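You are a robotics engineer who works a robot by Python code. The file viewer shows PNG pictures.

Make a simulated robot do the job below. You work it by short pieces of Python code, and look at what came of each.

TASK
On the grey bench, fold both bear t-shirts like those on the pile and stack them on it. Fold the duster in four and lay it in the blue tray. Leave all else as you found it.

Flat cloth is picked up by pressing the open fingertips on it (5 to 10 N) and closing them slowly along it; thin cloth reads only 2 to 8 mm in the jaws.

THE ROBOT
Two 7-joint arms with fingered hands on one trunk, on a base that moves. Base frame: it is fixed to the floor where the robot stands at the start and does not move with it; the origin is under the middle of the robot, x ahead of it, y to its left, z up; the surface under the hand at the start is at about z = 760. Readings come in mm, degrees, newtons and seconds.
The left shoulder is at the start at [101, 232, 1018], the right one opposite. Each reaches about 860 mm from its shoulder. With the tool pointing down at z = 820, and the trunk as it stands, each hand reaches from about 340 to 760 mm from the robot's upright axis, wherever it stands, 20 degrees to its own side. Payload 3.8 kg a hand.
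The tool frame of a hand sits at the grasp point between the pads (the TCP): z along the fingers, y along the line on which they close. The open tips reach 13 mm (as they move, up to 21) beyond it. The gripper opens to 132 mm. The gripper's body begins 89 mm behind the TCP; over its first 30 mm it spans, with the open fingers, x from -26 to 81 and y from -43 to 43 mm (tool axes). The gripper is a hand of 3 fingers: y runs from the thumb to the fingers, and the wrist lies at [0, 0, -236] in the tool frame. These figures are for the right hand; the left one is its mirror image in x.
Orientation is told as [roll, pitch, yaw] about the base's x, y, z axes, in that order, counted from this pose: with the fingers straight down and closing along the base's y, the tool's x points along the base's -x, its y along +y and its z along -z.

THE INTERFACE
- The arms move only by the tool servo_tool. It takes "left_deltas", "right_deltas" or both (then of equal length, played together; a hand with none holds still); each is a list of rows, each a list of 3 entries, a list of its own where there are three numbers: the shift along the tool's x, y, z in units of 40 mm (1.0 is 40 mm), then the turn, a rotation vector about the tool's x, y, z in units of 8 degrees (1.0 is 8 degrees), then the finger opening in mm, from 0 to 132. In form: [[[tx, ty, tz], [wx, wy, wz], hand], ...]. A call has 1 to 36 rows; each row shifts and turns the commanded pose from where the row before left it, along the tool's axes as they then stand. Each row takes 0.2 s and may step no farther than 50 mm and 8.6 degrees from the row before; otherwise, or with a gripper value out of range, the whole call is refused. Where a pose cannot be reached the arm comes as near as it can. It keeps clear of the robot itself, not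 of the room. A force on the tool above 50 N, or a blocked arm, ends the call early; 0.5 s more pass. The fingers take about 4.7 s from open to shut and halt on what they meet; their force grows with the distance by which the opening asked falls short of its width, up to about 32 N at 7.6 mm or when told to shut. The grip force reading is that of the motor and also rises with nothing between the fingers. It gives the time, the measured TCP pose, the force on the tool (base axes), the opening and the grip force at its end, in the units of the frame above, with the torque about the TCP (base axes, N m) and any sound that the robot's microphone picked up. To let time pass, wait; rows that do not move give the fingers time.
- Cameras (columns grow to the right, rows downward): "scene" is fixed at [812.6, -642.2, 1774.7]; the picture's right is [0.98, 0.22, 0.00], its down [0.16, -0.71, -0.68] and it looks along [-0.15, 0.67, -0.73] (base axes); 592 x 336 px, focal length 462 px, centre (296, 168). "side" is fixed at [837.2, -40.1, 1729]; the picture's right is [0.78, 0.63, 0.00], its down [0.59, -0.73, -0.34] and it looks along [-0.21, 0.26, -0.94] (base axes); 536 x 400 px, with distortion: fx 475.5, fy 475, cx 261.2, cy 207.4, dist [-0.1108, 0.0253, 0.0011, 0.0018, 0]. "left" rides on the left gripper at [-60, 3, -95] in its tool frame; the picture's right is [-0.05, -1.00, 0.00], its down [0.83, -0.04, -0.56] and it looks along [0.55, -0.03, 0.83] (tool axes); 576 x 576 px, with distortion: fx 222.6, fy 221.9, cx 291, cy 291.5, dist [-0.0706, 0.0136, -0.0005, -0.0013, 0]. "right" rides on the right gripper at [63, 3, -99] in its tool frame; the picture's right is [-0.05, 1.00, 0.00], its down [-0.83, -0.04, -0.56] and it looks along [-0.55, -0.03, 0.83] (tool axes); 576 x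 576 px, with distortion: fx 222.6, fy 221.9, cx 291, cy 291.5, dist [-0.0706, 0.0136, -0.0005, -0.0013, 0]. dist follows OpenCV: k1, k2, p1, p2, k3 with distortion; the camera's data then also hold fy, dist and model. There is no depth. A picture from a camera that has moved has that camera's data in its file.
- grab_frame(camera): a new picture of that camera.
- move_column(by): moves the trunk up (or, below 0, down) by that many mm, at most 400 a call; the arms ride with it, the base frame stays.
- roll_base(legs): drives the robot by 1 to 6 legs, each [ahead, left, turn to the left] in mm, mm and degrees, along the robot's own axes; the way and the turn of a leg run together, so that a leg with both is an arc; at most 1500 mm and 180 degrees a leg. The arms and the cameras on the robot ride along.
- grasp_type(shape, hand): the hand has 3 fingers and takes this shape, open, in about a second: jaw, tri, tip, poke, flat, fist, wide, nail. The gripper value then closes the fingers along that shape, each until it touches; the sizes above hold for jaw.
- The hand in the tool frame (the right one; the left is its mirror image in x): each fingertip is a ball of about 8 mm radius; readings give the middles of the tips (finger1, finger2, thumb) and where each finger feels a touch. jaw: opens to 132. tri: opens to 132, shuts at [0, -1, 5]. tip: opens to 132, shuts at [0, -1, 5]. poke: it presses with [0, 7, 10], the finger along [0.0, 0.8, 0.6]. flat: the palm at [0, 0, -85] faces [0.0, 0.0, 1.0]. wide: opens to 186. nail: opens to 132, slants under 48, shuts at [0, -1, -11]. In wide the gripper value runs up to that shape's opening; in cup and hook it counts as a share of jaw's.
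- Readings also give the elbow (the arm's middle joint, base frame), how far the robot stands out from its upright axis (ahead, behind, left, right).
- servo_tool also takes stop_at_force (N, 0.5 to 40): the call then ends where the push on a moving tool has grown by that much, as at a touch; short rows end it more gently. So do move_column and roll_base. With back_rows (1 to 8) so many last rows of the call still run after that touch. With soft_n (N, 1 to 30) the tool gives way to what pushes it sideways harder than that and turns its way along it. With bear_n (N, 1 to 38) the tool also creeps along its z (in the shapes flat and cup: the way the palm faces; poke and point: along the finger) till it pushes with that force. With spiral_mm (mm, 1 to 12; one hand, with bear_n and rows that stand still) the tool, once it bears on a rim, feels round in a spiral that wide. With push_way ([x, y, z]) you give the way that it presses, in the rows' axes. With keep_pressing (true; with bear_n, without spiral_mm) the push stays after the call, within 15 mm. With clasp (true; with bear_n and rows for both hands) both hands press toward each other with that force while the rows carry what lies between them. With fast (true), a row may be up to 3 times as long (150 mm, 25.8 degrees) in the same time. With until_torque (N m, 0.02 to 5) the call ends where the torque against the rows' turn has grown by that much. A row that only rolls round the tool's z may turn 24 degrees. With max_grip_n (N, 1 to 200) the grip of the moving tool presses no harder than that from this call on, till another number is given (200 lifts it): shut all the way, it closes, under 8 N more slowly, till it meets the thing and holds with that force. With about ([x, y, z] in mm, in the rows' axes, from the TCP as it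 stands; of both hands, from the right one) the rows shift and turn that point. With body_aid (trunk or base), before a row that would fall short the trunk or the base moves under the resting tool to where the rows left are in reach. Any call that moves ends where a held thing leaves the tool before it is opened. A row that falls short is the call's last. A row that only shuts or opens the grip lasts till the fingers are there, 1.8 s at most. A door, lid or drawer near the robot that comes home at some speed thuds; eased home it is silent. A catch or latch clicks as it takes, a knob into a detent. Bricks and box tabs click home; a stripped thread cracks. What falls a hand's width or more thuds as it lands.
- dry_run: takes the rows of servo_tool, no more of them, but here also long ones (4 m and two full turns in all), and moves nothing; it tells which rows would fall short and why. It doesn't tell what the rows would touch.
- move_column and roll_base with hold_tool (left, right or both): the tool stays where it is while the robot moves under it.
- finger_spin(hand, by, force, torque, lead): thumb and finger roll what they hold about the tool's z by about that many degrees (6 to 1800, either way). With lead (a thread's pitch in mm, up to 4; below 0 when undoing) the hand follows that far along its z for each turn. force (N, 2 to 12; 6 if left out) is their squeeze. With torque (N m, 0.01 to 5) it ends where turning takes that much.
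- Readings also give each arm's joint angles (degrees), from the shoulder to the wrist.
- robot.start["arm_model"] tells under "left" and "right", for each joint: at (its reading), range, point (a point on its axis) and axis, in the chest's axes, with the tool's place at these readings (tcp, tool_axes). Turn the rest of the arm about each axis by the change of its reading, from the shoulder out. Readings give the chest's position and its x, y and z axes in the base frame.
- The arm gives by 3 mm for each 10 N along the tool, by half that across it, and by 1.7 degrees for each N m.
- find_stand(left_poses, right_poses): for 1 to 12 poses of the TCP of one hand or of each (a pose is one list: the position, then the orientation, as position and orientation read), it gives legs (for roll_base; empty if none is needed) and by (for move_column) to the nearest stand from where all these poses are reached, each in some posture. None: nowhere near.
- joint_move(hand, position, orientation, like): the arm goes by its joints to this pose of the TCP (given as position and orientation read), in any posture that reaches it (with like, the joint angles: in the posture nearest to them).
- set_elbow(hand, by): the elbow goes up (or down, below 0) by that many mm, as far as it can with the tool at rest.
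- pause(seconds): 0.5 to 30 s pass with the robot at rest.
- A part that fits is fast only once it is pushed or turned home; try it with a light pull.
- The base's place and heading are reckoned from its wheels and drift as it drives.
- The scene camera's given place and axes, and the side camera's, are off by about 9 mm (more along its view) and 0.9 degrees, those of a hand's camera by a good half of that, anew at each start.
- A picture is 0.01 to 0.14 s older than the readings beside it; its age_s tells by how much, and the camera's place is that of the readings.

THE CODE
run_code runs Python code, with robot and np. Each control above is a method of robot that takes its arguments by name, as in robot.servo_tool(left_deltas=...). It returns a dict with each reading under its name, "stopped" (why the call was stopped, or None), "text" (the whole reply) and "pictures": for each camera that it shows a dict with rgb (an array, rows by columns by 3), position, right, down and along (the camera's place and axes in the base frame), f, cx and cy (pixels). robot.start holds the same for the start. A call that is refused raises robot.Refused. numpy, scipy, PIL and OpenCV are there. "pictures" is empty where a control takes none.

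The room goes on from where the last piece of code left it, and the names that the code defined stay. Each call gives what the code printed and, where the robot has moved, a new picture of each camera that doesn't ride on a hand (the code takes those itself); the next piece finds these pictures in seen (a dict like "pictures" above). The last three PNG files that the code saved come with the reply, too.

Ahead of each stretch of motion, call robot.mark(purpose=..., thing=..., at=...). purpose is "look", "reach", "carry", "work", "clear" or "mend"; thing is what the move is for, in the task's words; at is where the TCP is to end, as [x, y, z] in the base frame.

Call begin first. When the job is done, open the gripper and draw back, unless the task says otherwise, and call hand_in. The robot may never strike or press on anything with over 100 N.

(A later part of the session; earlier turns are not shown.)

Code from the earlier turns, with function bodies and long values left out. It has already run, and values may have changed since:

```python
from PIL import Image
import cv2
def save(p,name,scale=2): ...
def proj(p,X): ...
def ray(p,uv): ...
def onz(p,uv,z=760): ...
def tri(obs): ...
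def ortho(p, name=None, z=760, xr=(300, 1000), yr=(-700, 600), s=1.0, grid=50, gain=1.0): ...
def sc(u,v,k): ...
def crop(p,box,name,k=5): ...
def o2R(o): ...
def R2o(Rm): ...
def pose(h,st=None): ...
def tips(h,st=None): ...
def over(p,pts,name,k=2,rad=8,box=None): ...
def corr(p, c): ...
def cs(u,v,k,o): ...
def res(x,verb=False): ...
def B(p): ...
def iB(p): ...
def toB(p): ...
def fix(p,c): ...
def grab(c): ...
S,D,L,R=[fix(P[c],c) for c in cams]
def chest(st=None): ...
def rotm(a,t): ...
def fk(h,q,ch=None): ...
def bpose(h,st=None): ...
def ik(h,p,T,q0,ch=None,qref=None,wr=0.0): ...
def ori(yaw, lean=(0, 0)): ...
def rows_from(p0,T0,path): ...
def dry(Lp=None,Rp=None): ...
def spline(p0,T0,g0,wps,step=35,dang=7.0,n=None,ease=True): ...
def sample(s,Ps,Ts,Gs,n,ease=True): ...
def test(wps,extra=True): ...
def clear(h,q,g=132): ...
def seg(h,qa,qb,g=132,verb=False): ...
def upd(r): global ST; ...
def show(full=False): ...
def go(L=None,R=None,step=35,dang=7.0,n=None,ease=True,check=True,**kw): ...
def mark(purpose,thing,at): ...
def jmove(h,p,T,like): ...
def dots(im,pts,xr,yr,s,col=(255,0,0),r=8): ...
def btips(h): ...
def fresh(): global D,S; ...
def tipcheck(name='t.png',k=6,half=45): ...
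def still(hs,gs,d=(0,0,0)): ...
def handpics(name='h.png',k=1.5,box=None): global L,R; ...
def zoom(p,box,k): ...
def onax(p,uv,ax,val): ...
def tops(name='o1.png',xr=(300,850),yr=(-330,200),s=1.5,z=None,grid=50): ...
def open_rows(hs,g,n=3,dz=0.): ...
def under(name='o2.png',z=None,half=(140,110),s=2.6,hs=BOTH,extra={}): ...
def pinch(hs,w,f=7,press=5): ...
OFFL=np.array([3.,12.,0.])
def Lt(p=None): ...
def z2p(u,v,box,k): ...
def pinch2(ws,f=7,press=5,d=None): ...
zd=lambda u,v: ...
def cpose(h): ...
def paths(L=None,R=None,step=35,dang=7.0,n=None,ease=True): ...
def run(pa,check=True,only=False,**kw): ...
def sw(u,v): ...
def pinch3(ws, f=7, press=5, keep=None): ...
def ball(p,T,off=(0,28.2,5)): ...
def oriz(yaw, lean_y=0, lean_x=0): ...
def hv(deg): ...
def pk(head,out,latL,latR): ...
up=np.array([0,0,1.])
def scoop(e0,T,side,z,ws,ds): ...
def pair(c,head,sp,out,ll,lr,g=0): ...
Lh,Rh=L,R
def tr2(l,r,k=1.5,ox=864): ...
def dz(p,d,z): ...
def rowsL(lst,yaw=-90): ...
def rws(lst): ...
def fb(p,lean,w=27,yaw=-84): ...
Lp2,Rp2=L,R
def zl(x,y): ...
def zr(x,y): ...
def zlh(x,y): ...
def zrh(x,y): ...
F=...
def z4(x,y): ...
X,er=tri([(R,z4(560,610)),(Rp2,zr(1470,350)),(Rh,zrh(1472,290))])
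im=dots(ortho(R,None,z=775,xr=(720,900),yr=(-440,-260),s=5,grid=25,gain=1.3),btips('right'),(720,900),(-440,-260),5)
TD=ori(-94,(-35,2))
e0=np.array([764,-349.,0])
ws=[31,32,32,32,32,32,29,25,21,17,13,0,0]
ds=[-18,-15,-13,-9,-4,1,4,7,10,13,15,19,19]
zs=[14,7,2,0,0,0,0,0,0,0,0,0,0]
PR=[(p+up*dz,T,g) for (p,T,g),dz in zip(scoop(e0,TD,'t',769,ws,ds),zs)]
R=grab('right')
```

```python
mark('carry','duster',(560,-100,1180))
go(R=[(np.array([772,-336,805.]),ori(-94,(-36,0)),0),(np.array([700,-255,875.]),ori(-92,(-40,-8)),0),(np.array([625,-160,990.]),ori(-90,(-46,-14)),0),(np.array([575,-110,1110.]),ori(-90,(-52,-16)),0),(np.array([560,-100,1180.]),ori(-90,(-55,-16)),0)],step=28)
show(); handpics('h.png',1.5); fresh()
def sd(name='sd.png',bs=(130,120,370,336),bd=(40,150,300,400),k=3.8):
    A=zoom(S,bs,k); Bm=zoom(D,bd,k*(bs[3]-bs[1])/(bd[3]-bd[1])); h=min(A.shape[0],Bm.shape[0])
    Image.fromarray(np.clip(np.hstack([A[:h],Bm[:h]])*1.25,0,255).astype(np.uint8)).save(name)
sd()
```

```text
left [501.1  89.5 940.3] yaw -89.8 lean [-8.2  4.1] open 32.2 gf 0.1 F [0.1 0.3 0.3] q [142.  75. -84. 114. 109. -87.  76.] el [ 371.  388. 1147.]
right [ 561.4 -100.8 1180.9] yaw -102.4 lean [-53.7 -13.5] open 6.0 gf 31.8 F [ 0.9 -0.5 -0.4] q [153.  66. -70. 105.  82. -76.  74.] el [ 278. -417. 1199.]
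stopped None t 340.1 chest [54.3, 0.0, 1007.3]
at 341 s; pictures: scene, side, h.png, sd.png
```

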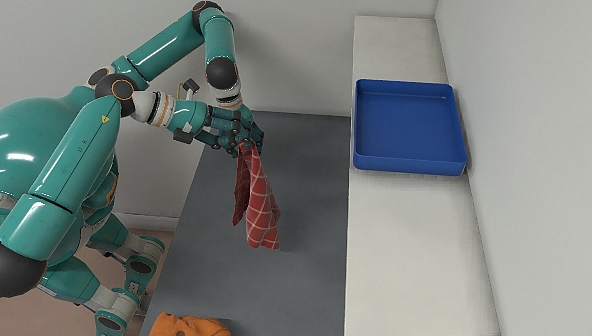

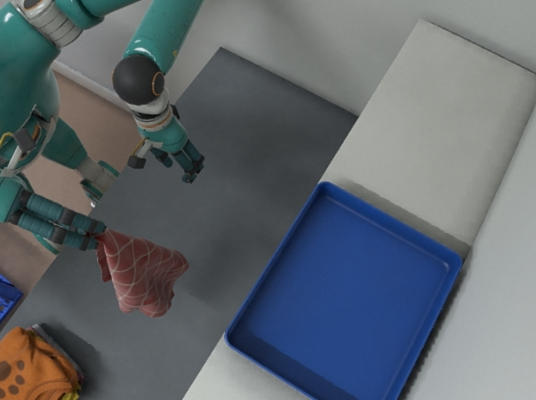

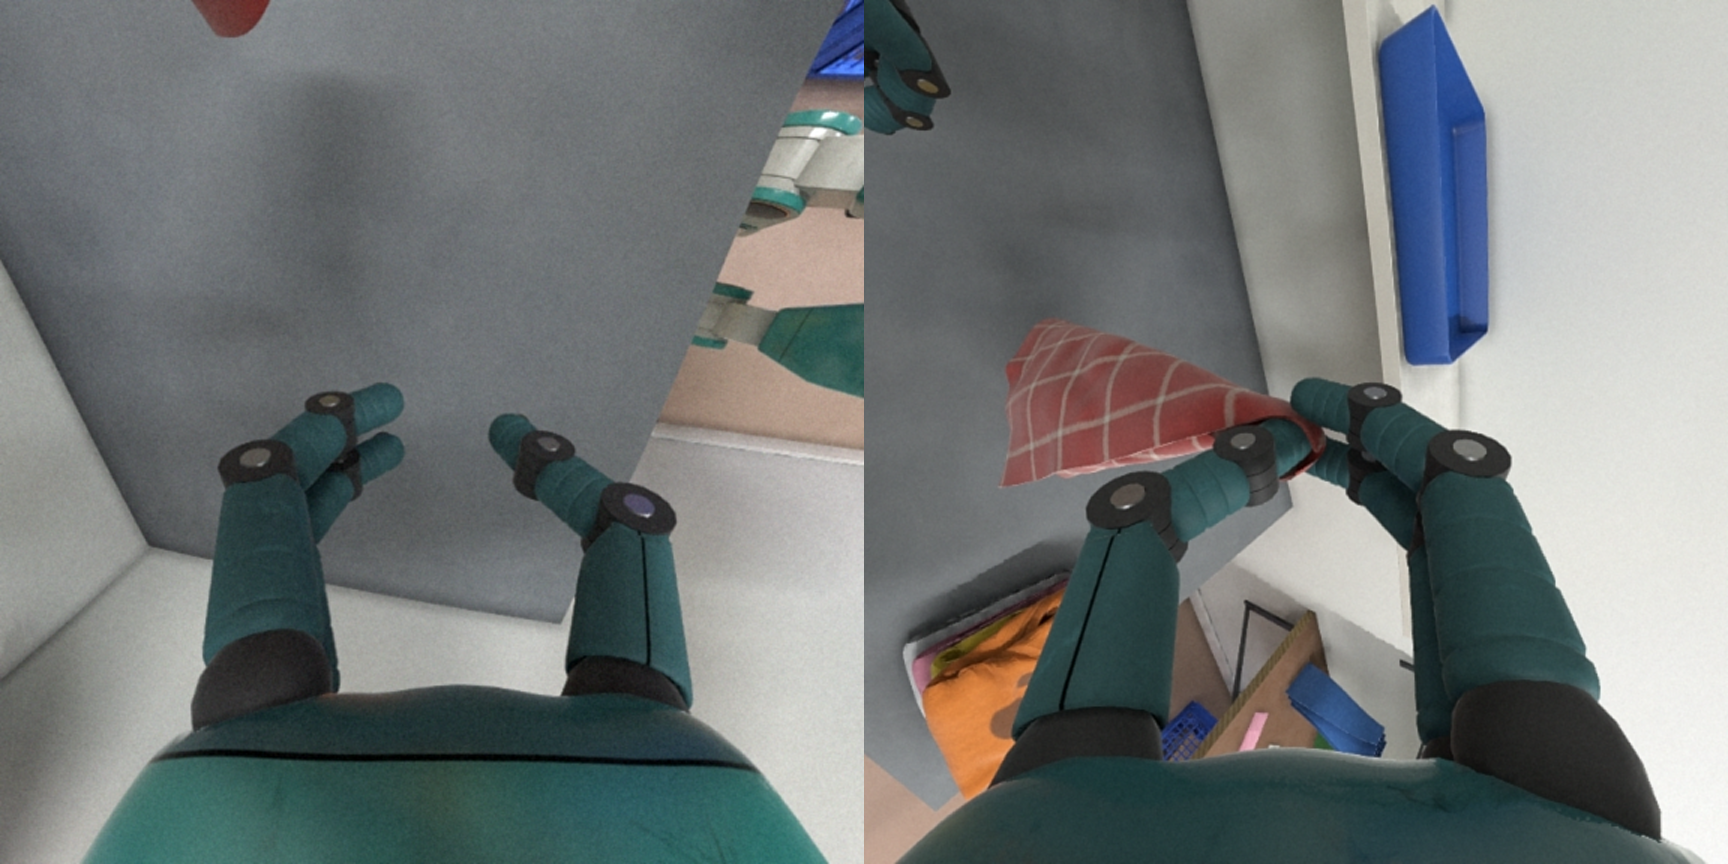

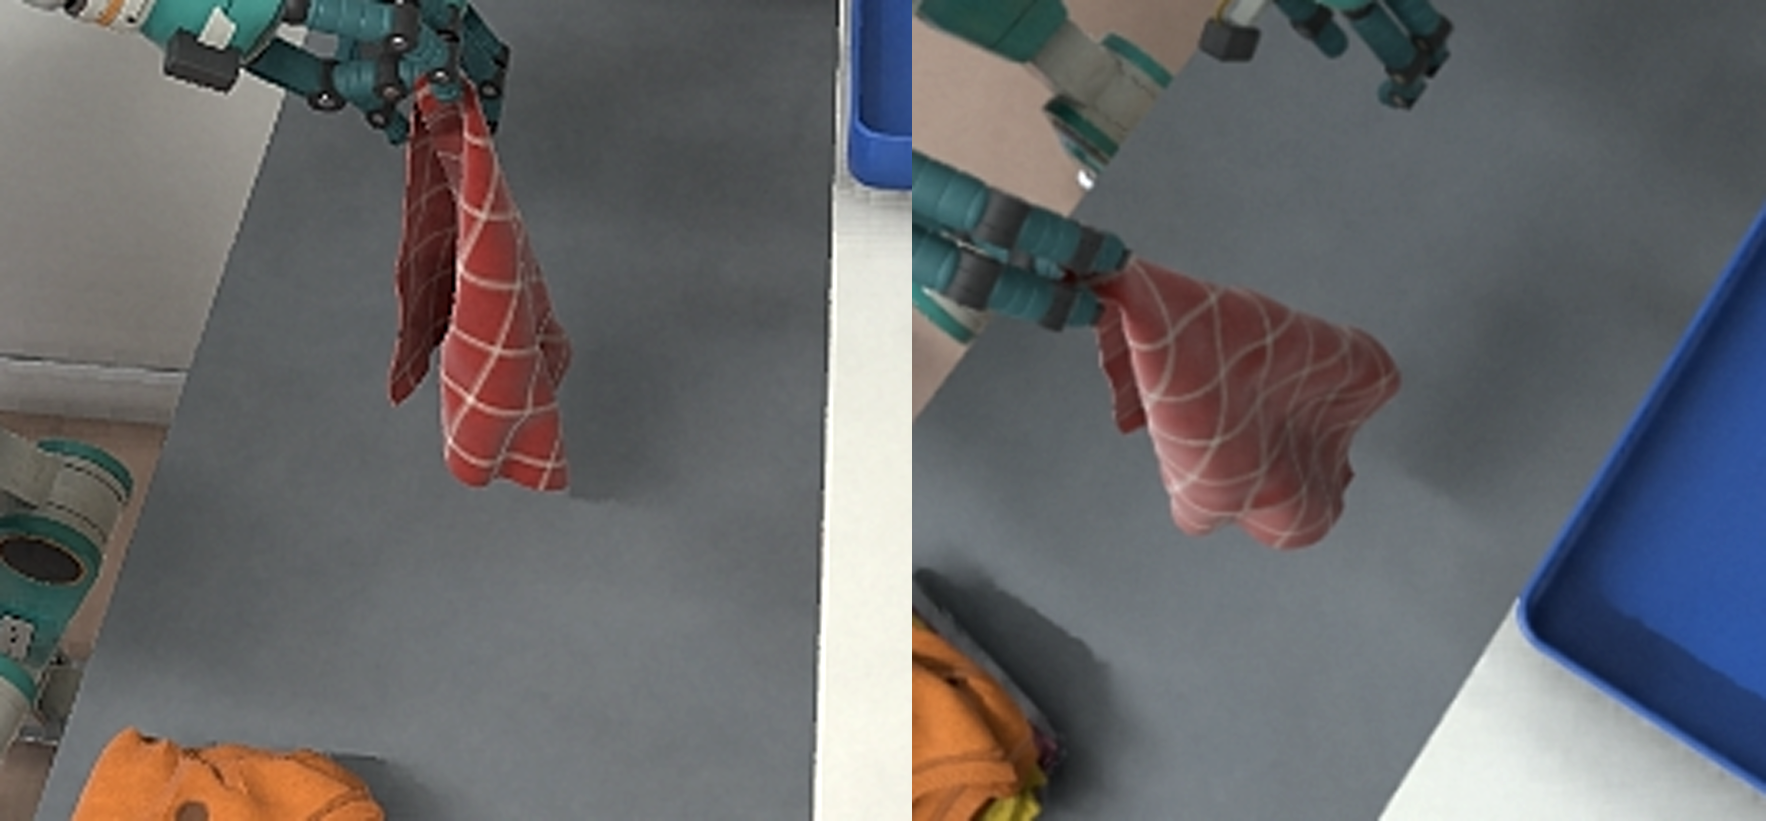

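```python
kS=3.8; kD=3.8*216/250
def zs_(x,y): return np.array([130+x/kS-0.37,120+y/kS-0.37])
def zd_(x,y): return np.array([40+(x-912)/kD-0.35,150+y/kD-0.35])
def zr_(x,y): return np.array([(x-864)/1.5,y/1.5])
print('adj',tri([(S,zs_(396,405)),(D,zd_(1123,433))]),tri([(S,zs_(396,405)),(D,zd_(1123,433)),(R,zr_(1001,485))]))
print('low',tri([(S,zs_(567,490)),(D,zd_(1352,476))]))
print('left lobe',tri([(S,zs_(570,350)),(D,zd_(1400,380))]),tri([(D,zd_(1400,380)),(R,zr_(1050,320))]))
Image.fromarray(np.clip(zoom(R,(70,190,330,350),6.5)*1.3,0,255).astype(np.uint8)).save('z.png')
sd('sd.png',bs=(210,130,300,260),bd=(80,215,200,335),k=7)
```

```text
adj (array([ 526.55191195, -145.32343091,  955.61538662]), [array([-0.5, -0.3]), array([0.6, 0.5])]) (array([ 513.52902956, -138.07948667,  933.65087652]), [array([-4.7,  2.5]), array([ 1.1, -4.4]), array([12.8, -4. ])])
low (array([608.81119683, -95.1873358 , 810.33083821]), [array([-2.5, -1.1]), array([2.4, 2.4])])
left lobe (array([611.57651884, -38.51403449, 880.25985792]), [array([-0., -0.]), array([0., 0.])]) (array([602.89793493, -25.85054625, 846.98782811]), [array([ 2.5, -3.9]), array([1.9, 5.9])])
at 341 s; pictures: z.png, sd.png
```

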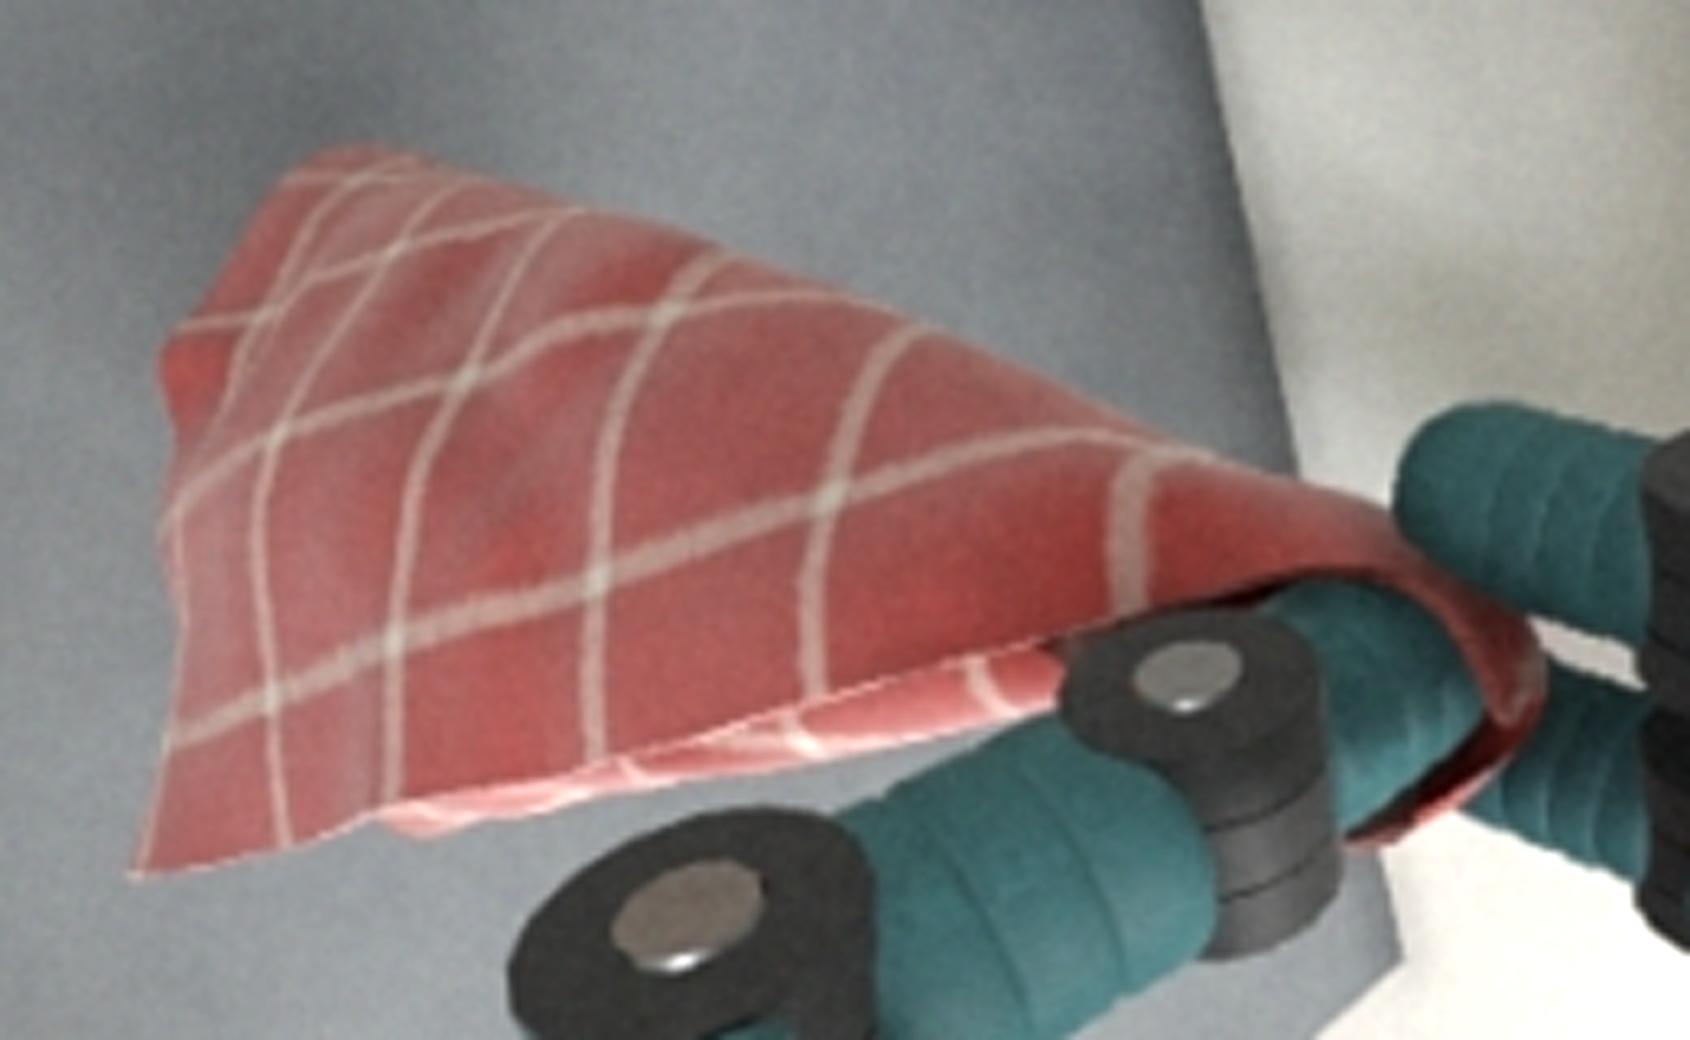

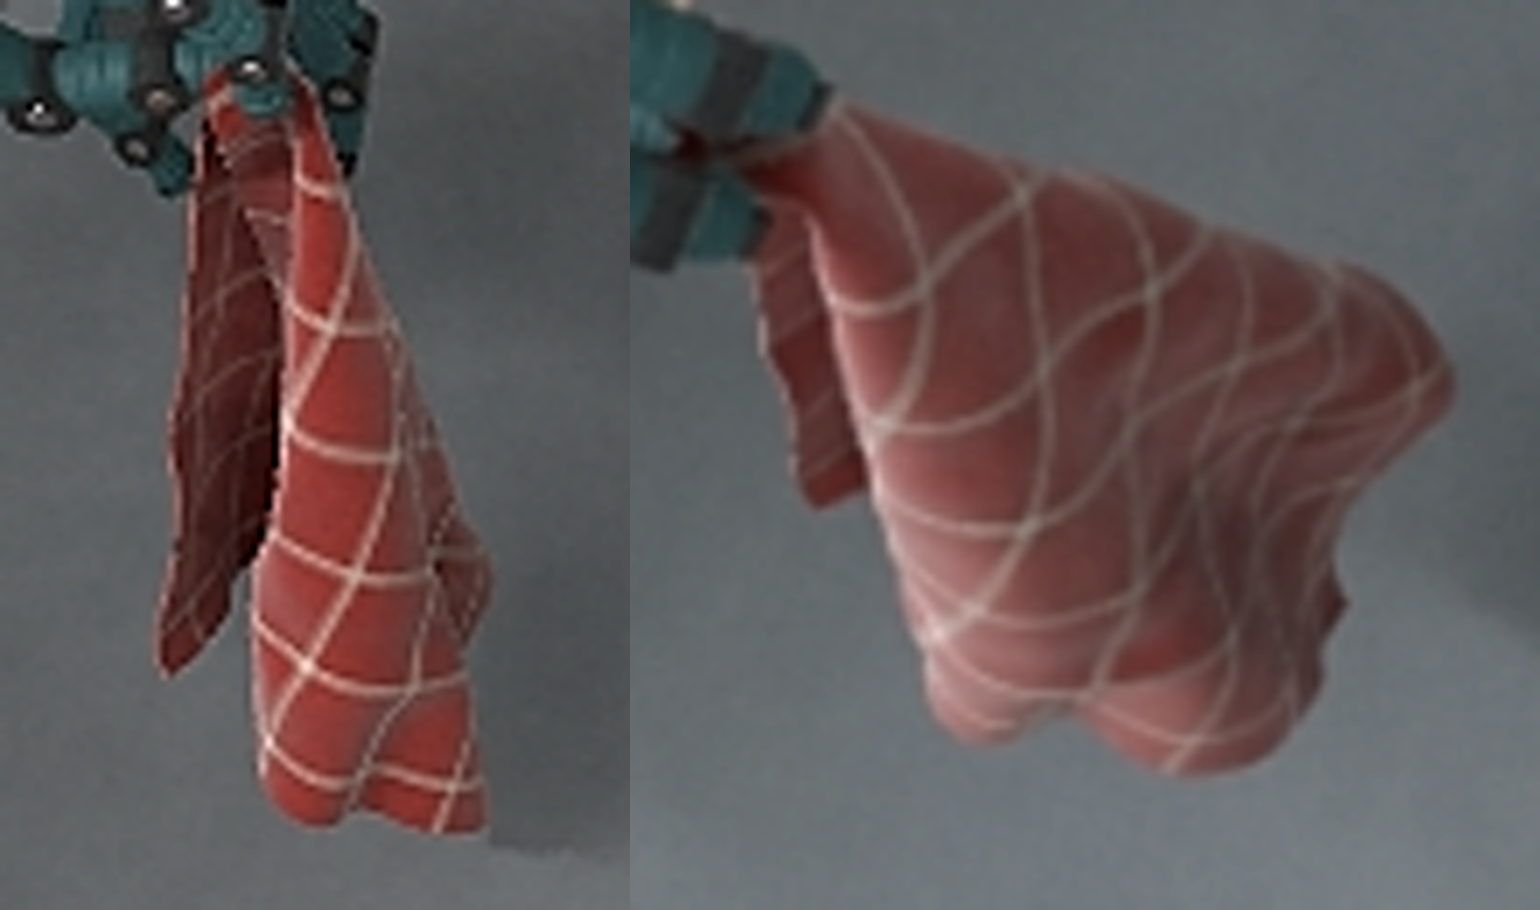

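```python
fresh(); R=grab('right')
def ov(p,box,k,pts,col=(255,255,0)):
    im=np.ascontiguousarray(np.clip(zoom(p,box,k)*1.3,0,255).astype(np.uint8))
    for X in pts:
        uv=proj(p,np.array(X,float)); cv2.circle(im,(int((uv[0]-box[0]+0.5)*k),int((uv[1]-box[1]+0.5)*k)),6,col,1)
    return im
bs=(205,120,295,260); bd=(70,205,200,345)
pts=list(btips('right'))+list(btips('left')+OFFL)
Image.fromarray(np.hstack([ov(S,bs,6.5,pts),ov(D,bd,6.5,pts)])).save('sd.png')
Image.fromarray(np.clip(zoom(R,(70,190,330,350),6.5)*1.3,0,255).astype(np.uint8)).save('z.png')
print(R['position'],btips('right'))
```

```text
[ 475.97440516  -62.02390655 1252.95558896] [[ 565.60834848  -88.96575728 1187.2931468 ]
 [ 568.8787432  -112.86195499 1181.50987323]
 [ 559.82058751 -100.81262032 1179.89019746]]
at 344 s; pictures: sd.png, z.png
```

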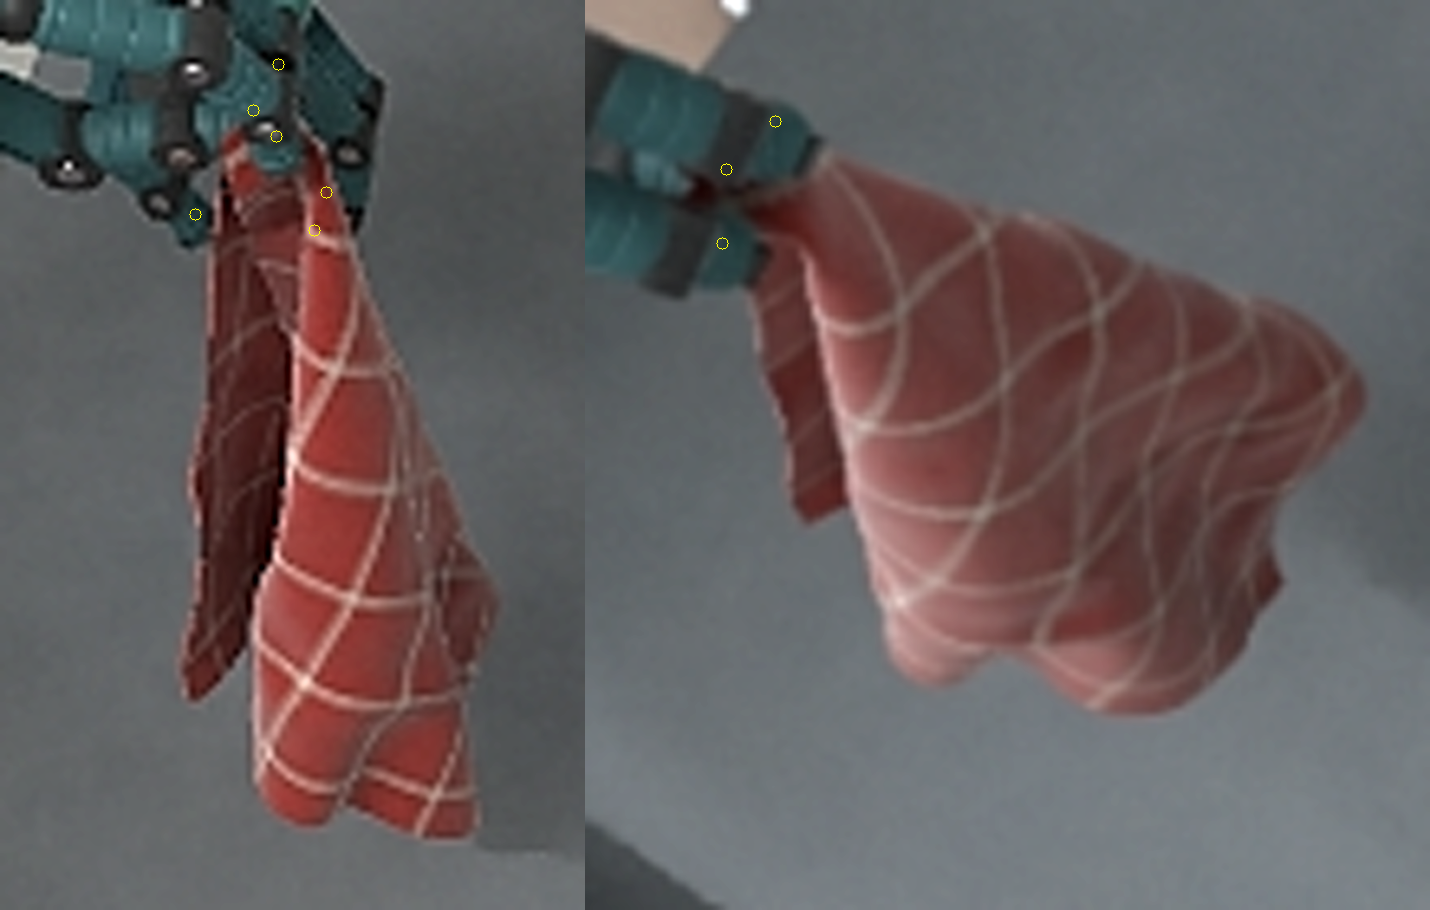

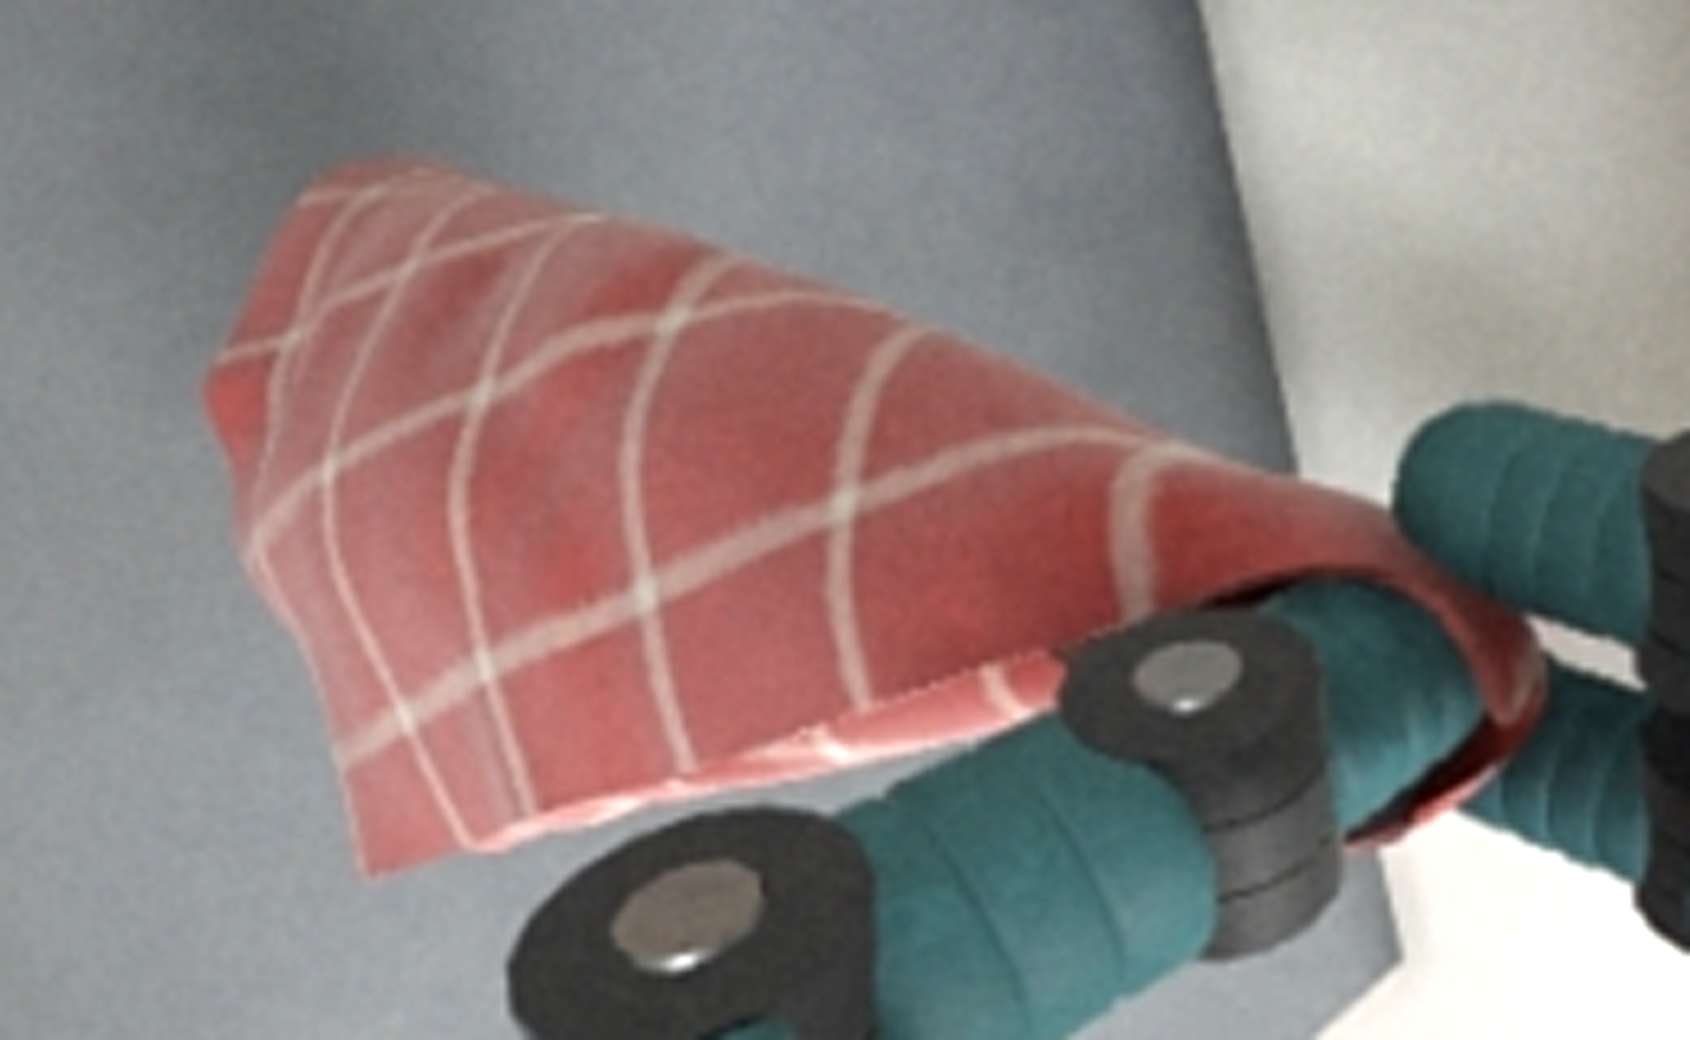

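```python
def s6(x,y): return np.array([205+x/6.5-0.42,120+y/6.5-0.42])
def d6(x,y): return np.array([70+(x-585)/6.5-0.42,205+y/6.5-0.42])
def r6(x,y): return np.array([70+x/6.5-0.42,190+y/6.5-0.42])
C,er=tri([(S,s6(193,700)),(D,d6(803,522)),(R,r6(365,878))]); print(C,er, tri([(S,s6(193,700)),(D,d6(803,522))])[0])
# bottom edge of the flap: points on R rays at known cloth distances from the corner
for pt,dist in [((338,765),25),((245,555),70),((213,362),115)]:
    d=ray(R,r6(*pt)); o=R['position']-C; b=o@d; disc=b*b-(o@o-dist**2)
    print(dist,[(R['position']+d*(-b+s_*np.sqrt(max(disc,0)))).round() for s_ in (-1,1)],disc>0)
print('lobe',tri([(S,s6(498,600)),(D,d6(1366,395)),(R,r6(400,160))]))
print('low',tri([(S,s6(478,836)),(D,d6(1284,580))]))
import time
S1=S; fresh(); print(np.abs(np.asarray(S['rgb'])[140:250,225:290].astype(int)-np.asarray(S1['rgb'])[140:250,225:290]).mean())
Image.fromarray(np.hstack([ov(S1,bs,6,[C]),ov(S,bs,6,[C]),ov(D,bd,6,[C])])).save('sd.png')
```

```text
[ 528.01408666 -148.87594153  955.14721058] [array([-0.6,  0.2]), array([ 0.9, -0.5]), array([1. , 0.5])] [ 529.35643258 -150.4090351   958.61829104]
25 [array([ 529., -125.,  964.]), array([ 534., -131.,  939.])] True
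70 [array([526., -86., 986.]), array([539., -92., 915.])] True
115 [array([ 523.,  -59., 1026.]), array([552., -57., 890.])] True
lobe (array([610.08510748, -27.22527346, 862.57456697]), [array([-1.4,  0.6]), array([ 2.6, -3.2]), array([3.2, 3.8])])
low (array([608.5665224 , -89.13648781, 800.87551827]), [array([-1.4, -0.6]), array([1.4, 1.4])])
2.9857808857808856
at 346 s; pictures: sd.png
```

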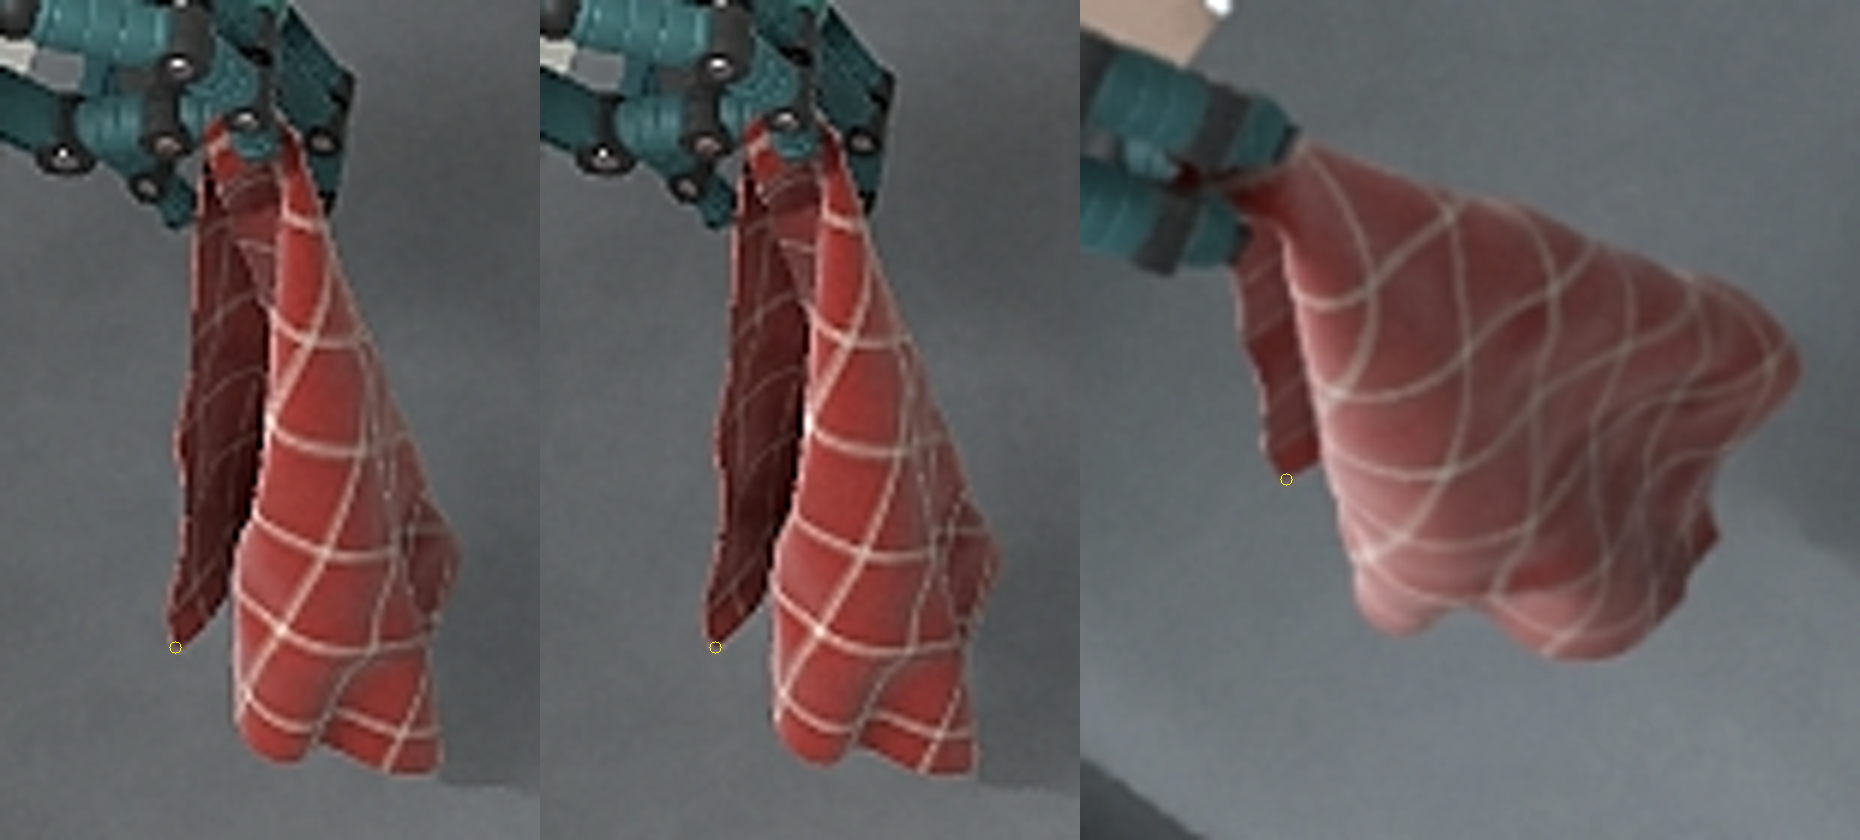

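```python
mark('reach','duster',(470,-10,985))
TLp=ori(-200,(-42,14))
go(R=[(np.array([556,-115,1172.]),ori(-140,(-44,-8)),0),(np.array([552,-130,1162.]),ori(-185,(-34,0)),0)],
   L=[(np.array([470,60,965.]),ori(-148,(-26,10)),42),(np.array([450,10,990.]),TLp,50)],step=25,dang=6)
show()
r=upd(robot.pause(seconds=1.5))
handpics('h.png',1.5); fresh()
bs=(190,130,300,270); bd=(60,200,210,350)
Image.fromarray(np.hstack([ov(S,bs,6.5,[]),cv2.resize(ov(D,bd,6.0,[]),(900,910))])).save('sd.png')
```

```text
left [449.7   9.2 990.4] yaw 160.5 lean [-41.6  12.5] open 47.4 gf 0.0 F [-0.1  0.3  0.2] q [150.  67. -78. 140.  80. -86.   6.] el [ 375.  346. 1184.]
right [ 551.8 -130.1 1161.4] yaw 176.0 lean [-34.2  -0.1] open 5.2 gf 32.2 F [ 0.9 -0.5 -0.3] q [ 154.   55.  -69.   86.   93. -100.  154.] el [ 303. -365. 1212.]
stopped None t 351.2 chest [53.8, 0.1, 1008.1]
at 353 s; pictures: scene, side, h.png, sd.png
```

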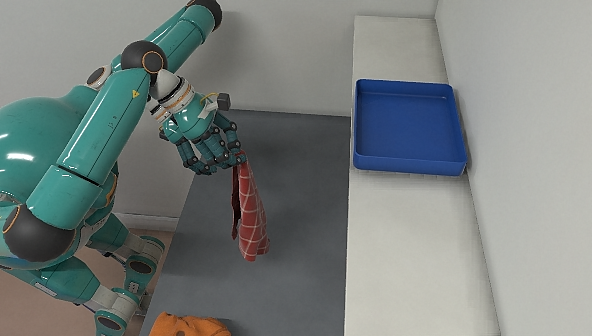

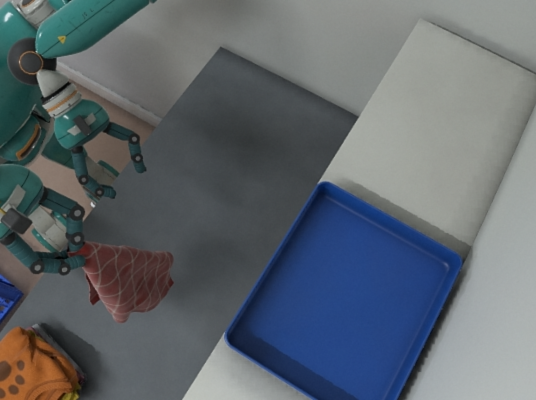

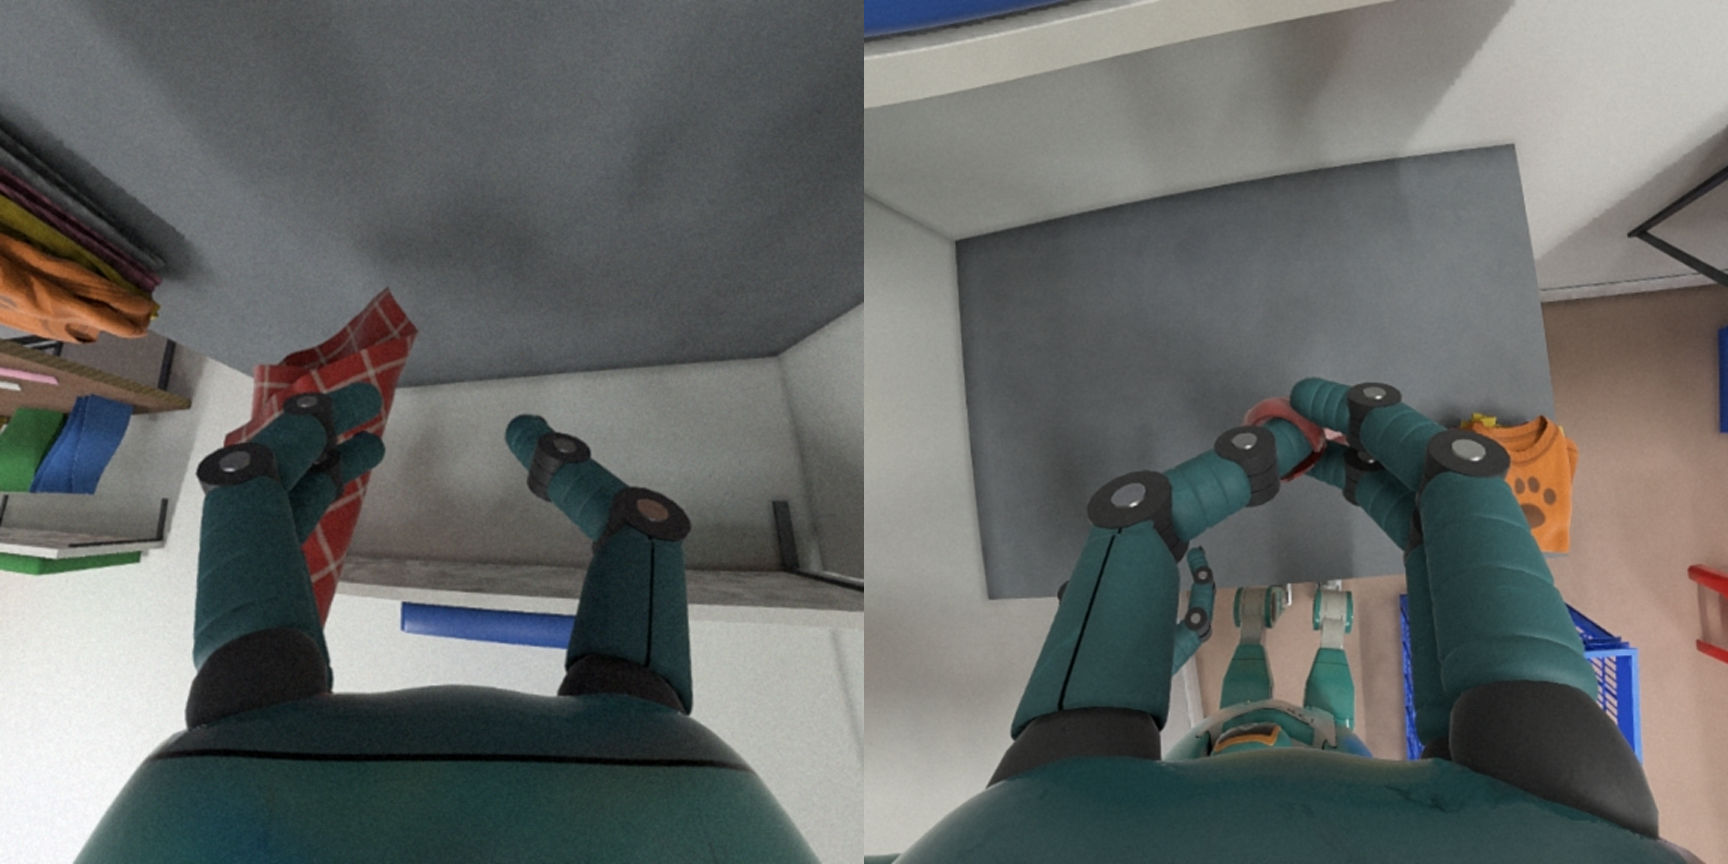

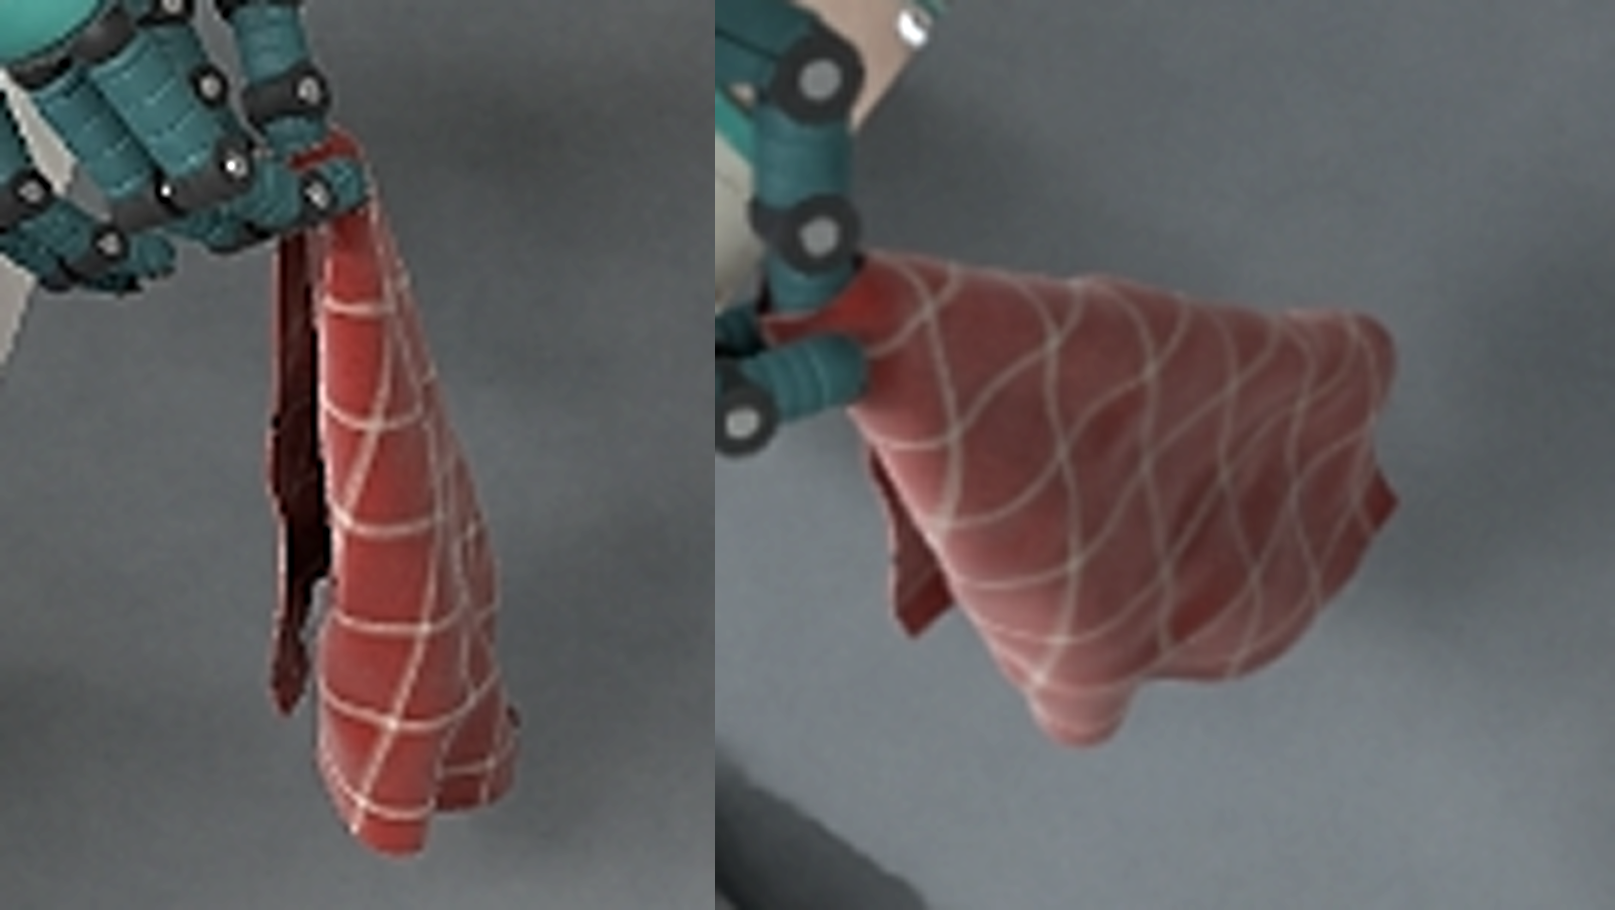

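```python
mark('carry','duster',(610,-235,835))
go(R=[(np.array([556,-40,1168.]),ori(-140,(-42,-10)),0),(np.array([562,55,1168.]),ori(-100,(-46,-22)),0)],
   L=[(np.array([440,70,965.]),ori(-165,(-28,10)),42),(np.array([430,120,935.]),ori(-135,(-15,8)),36)],step=25,dang=7)
fresh(); Sa,Da=S,D
go(R=[(np.array([566,38,1135.]),ori(-98,(-45,-23)),0),(np.array([580,-55,1030.]),ori(-94,(-38,-26)),0),(np.array([596,-150,925.]),ori(-92,(-28,-28)),0),(np.array([610,-235,838.]),ori(-90,(-20,-30)),0)],step=22,dang=6)
show(); handpics('h.png',1.5); fresh(); tops('o1.png',xr=(420,780),yr=(-300,200),s=1.9,z=770)
Image.fromarray(np.hstack([ov(Sa,(190,90,320,260),5,[]),cv2.resize(ov(Da,(90,140,260,310),5.0,[]),(850,850))])).save('sd.png')
```

```text
left [427.8 103.3 934.9] yaw -136.6 lean [-14.7   8.3] open 34.9 gf 0.1 F [-0.3  0.2  0.5] q [141.  85. -77. 136. 106. -82.  44.] el [ 337.  434. 1141.]
right [ 610.  -235.5  838.5] yaw -95.3 lean [-19.  -29.3] open 3.5 gf 31.6 F [ 0.4 -0.6 -0.1] q [105.  74. -66.  92. 107. -58.  31.] el [ 273. -498. 1023.]
stopped None t 363.1 chest [54.1, 0.1, 1008.4]
at 363 s; hardest press of base, trunk or arm so far: 53 N; pictures: scene, side, h.png, o1.png, sd.png
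```

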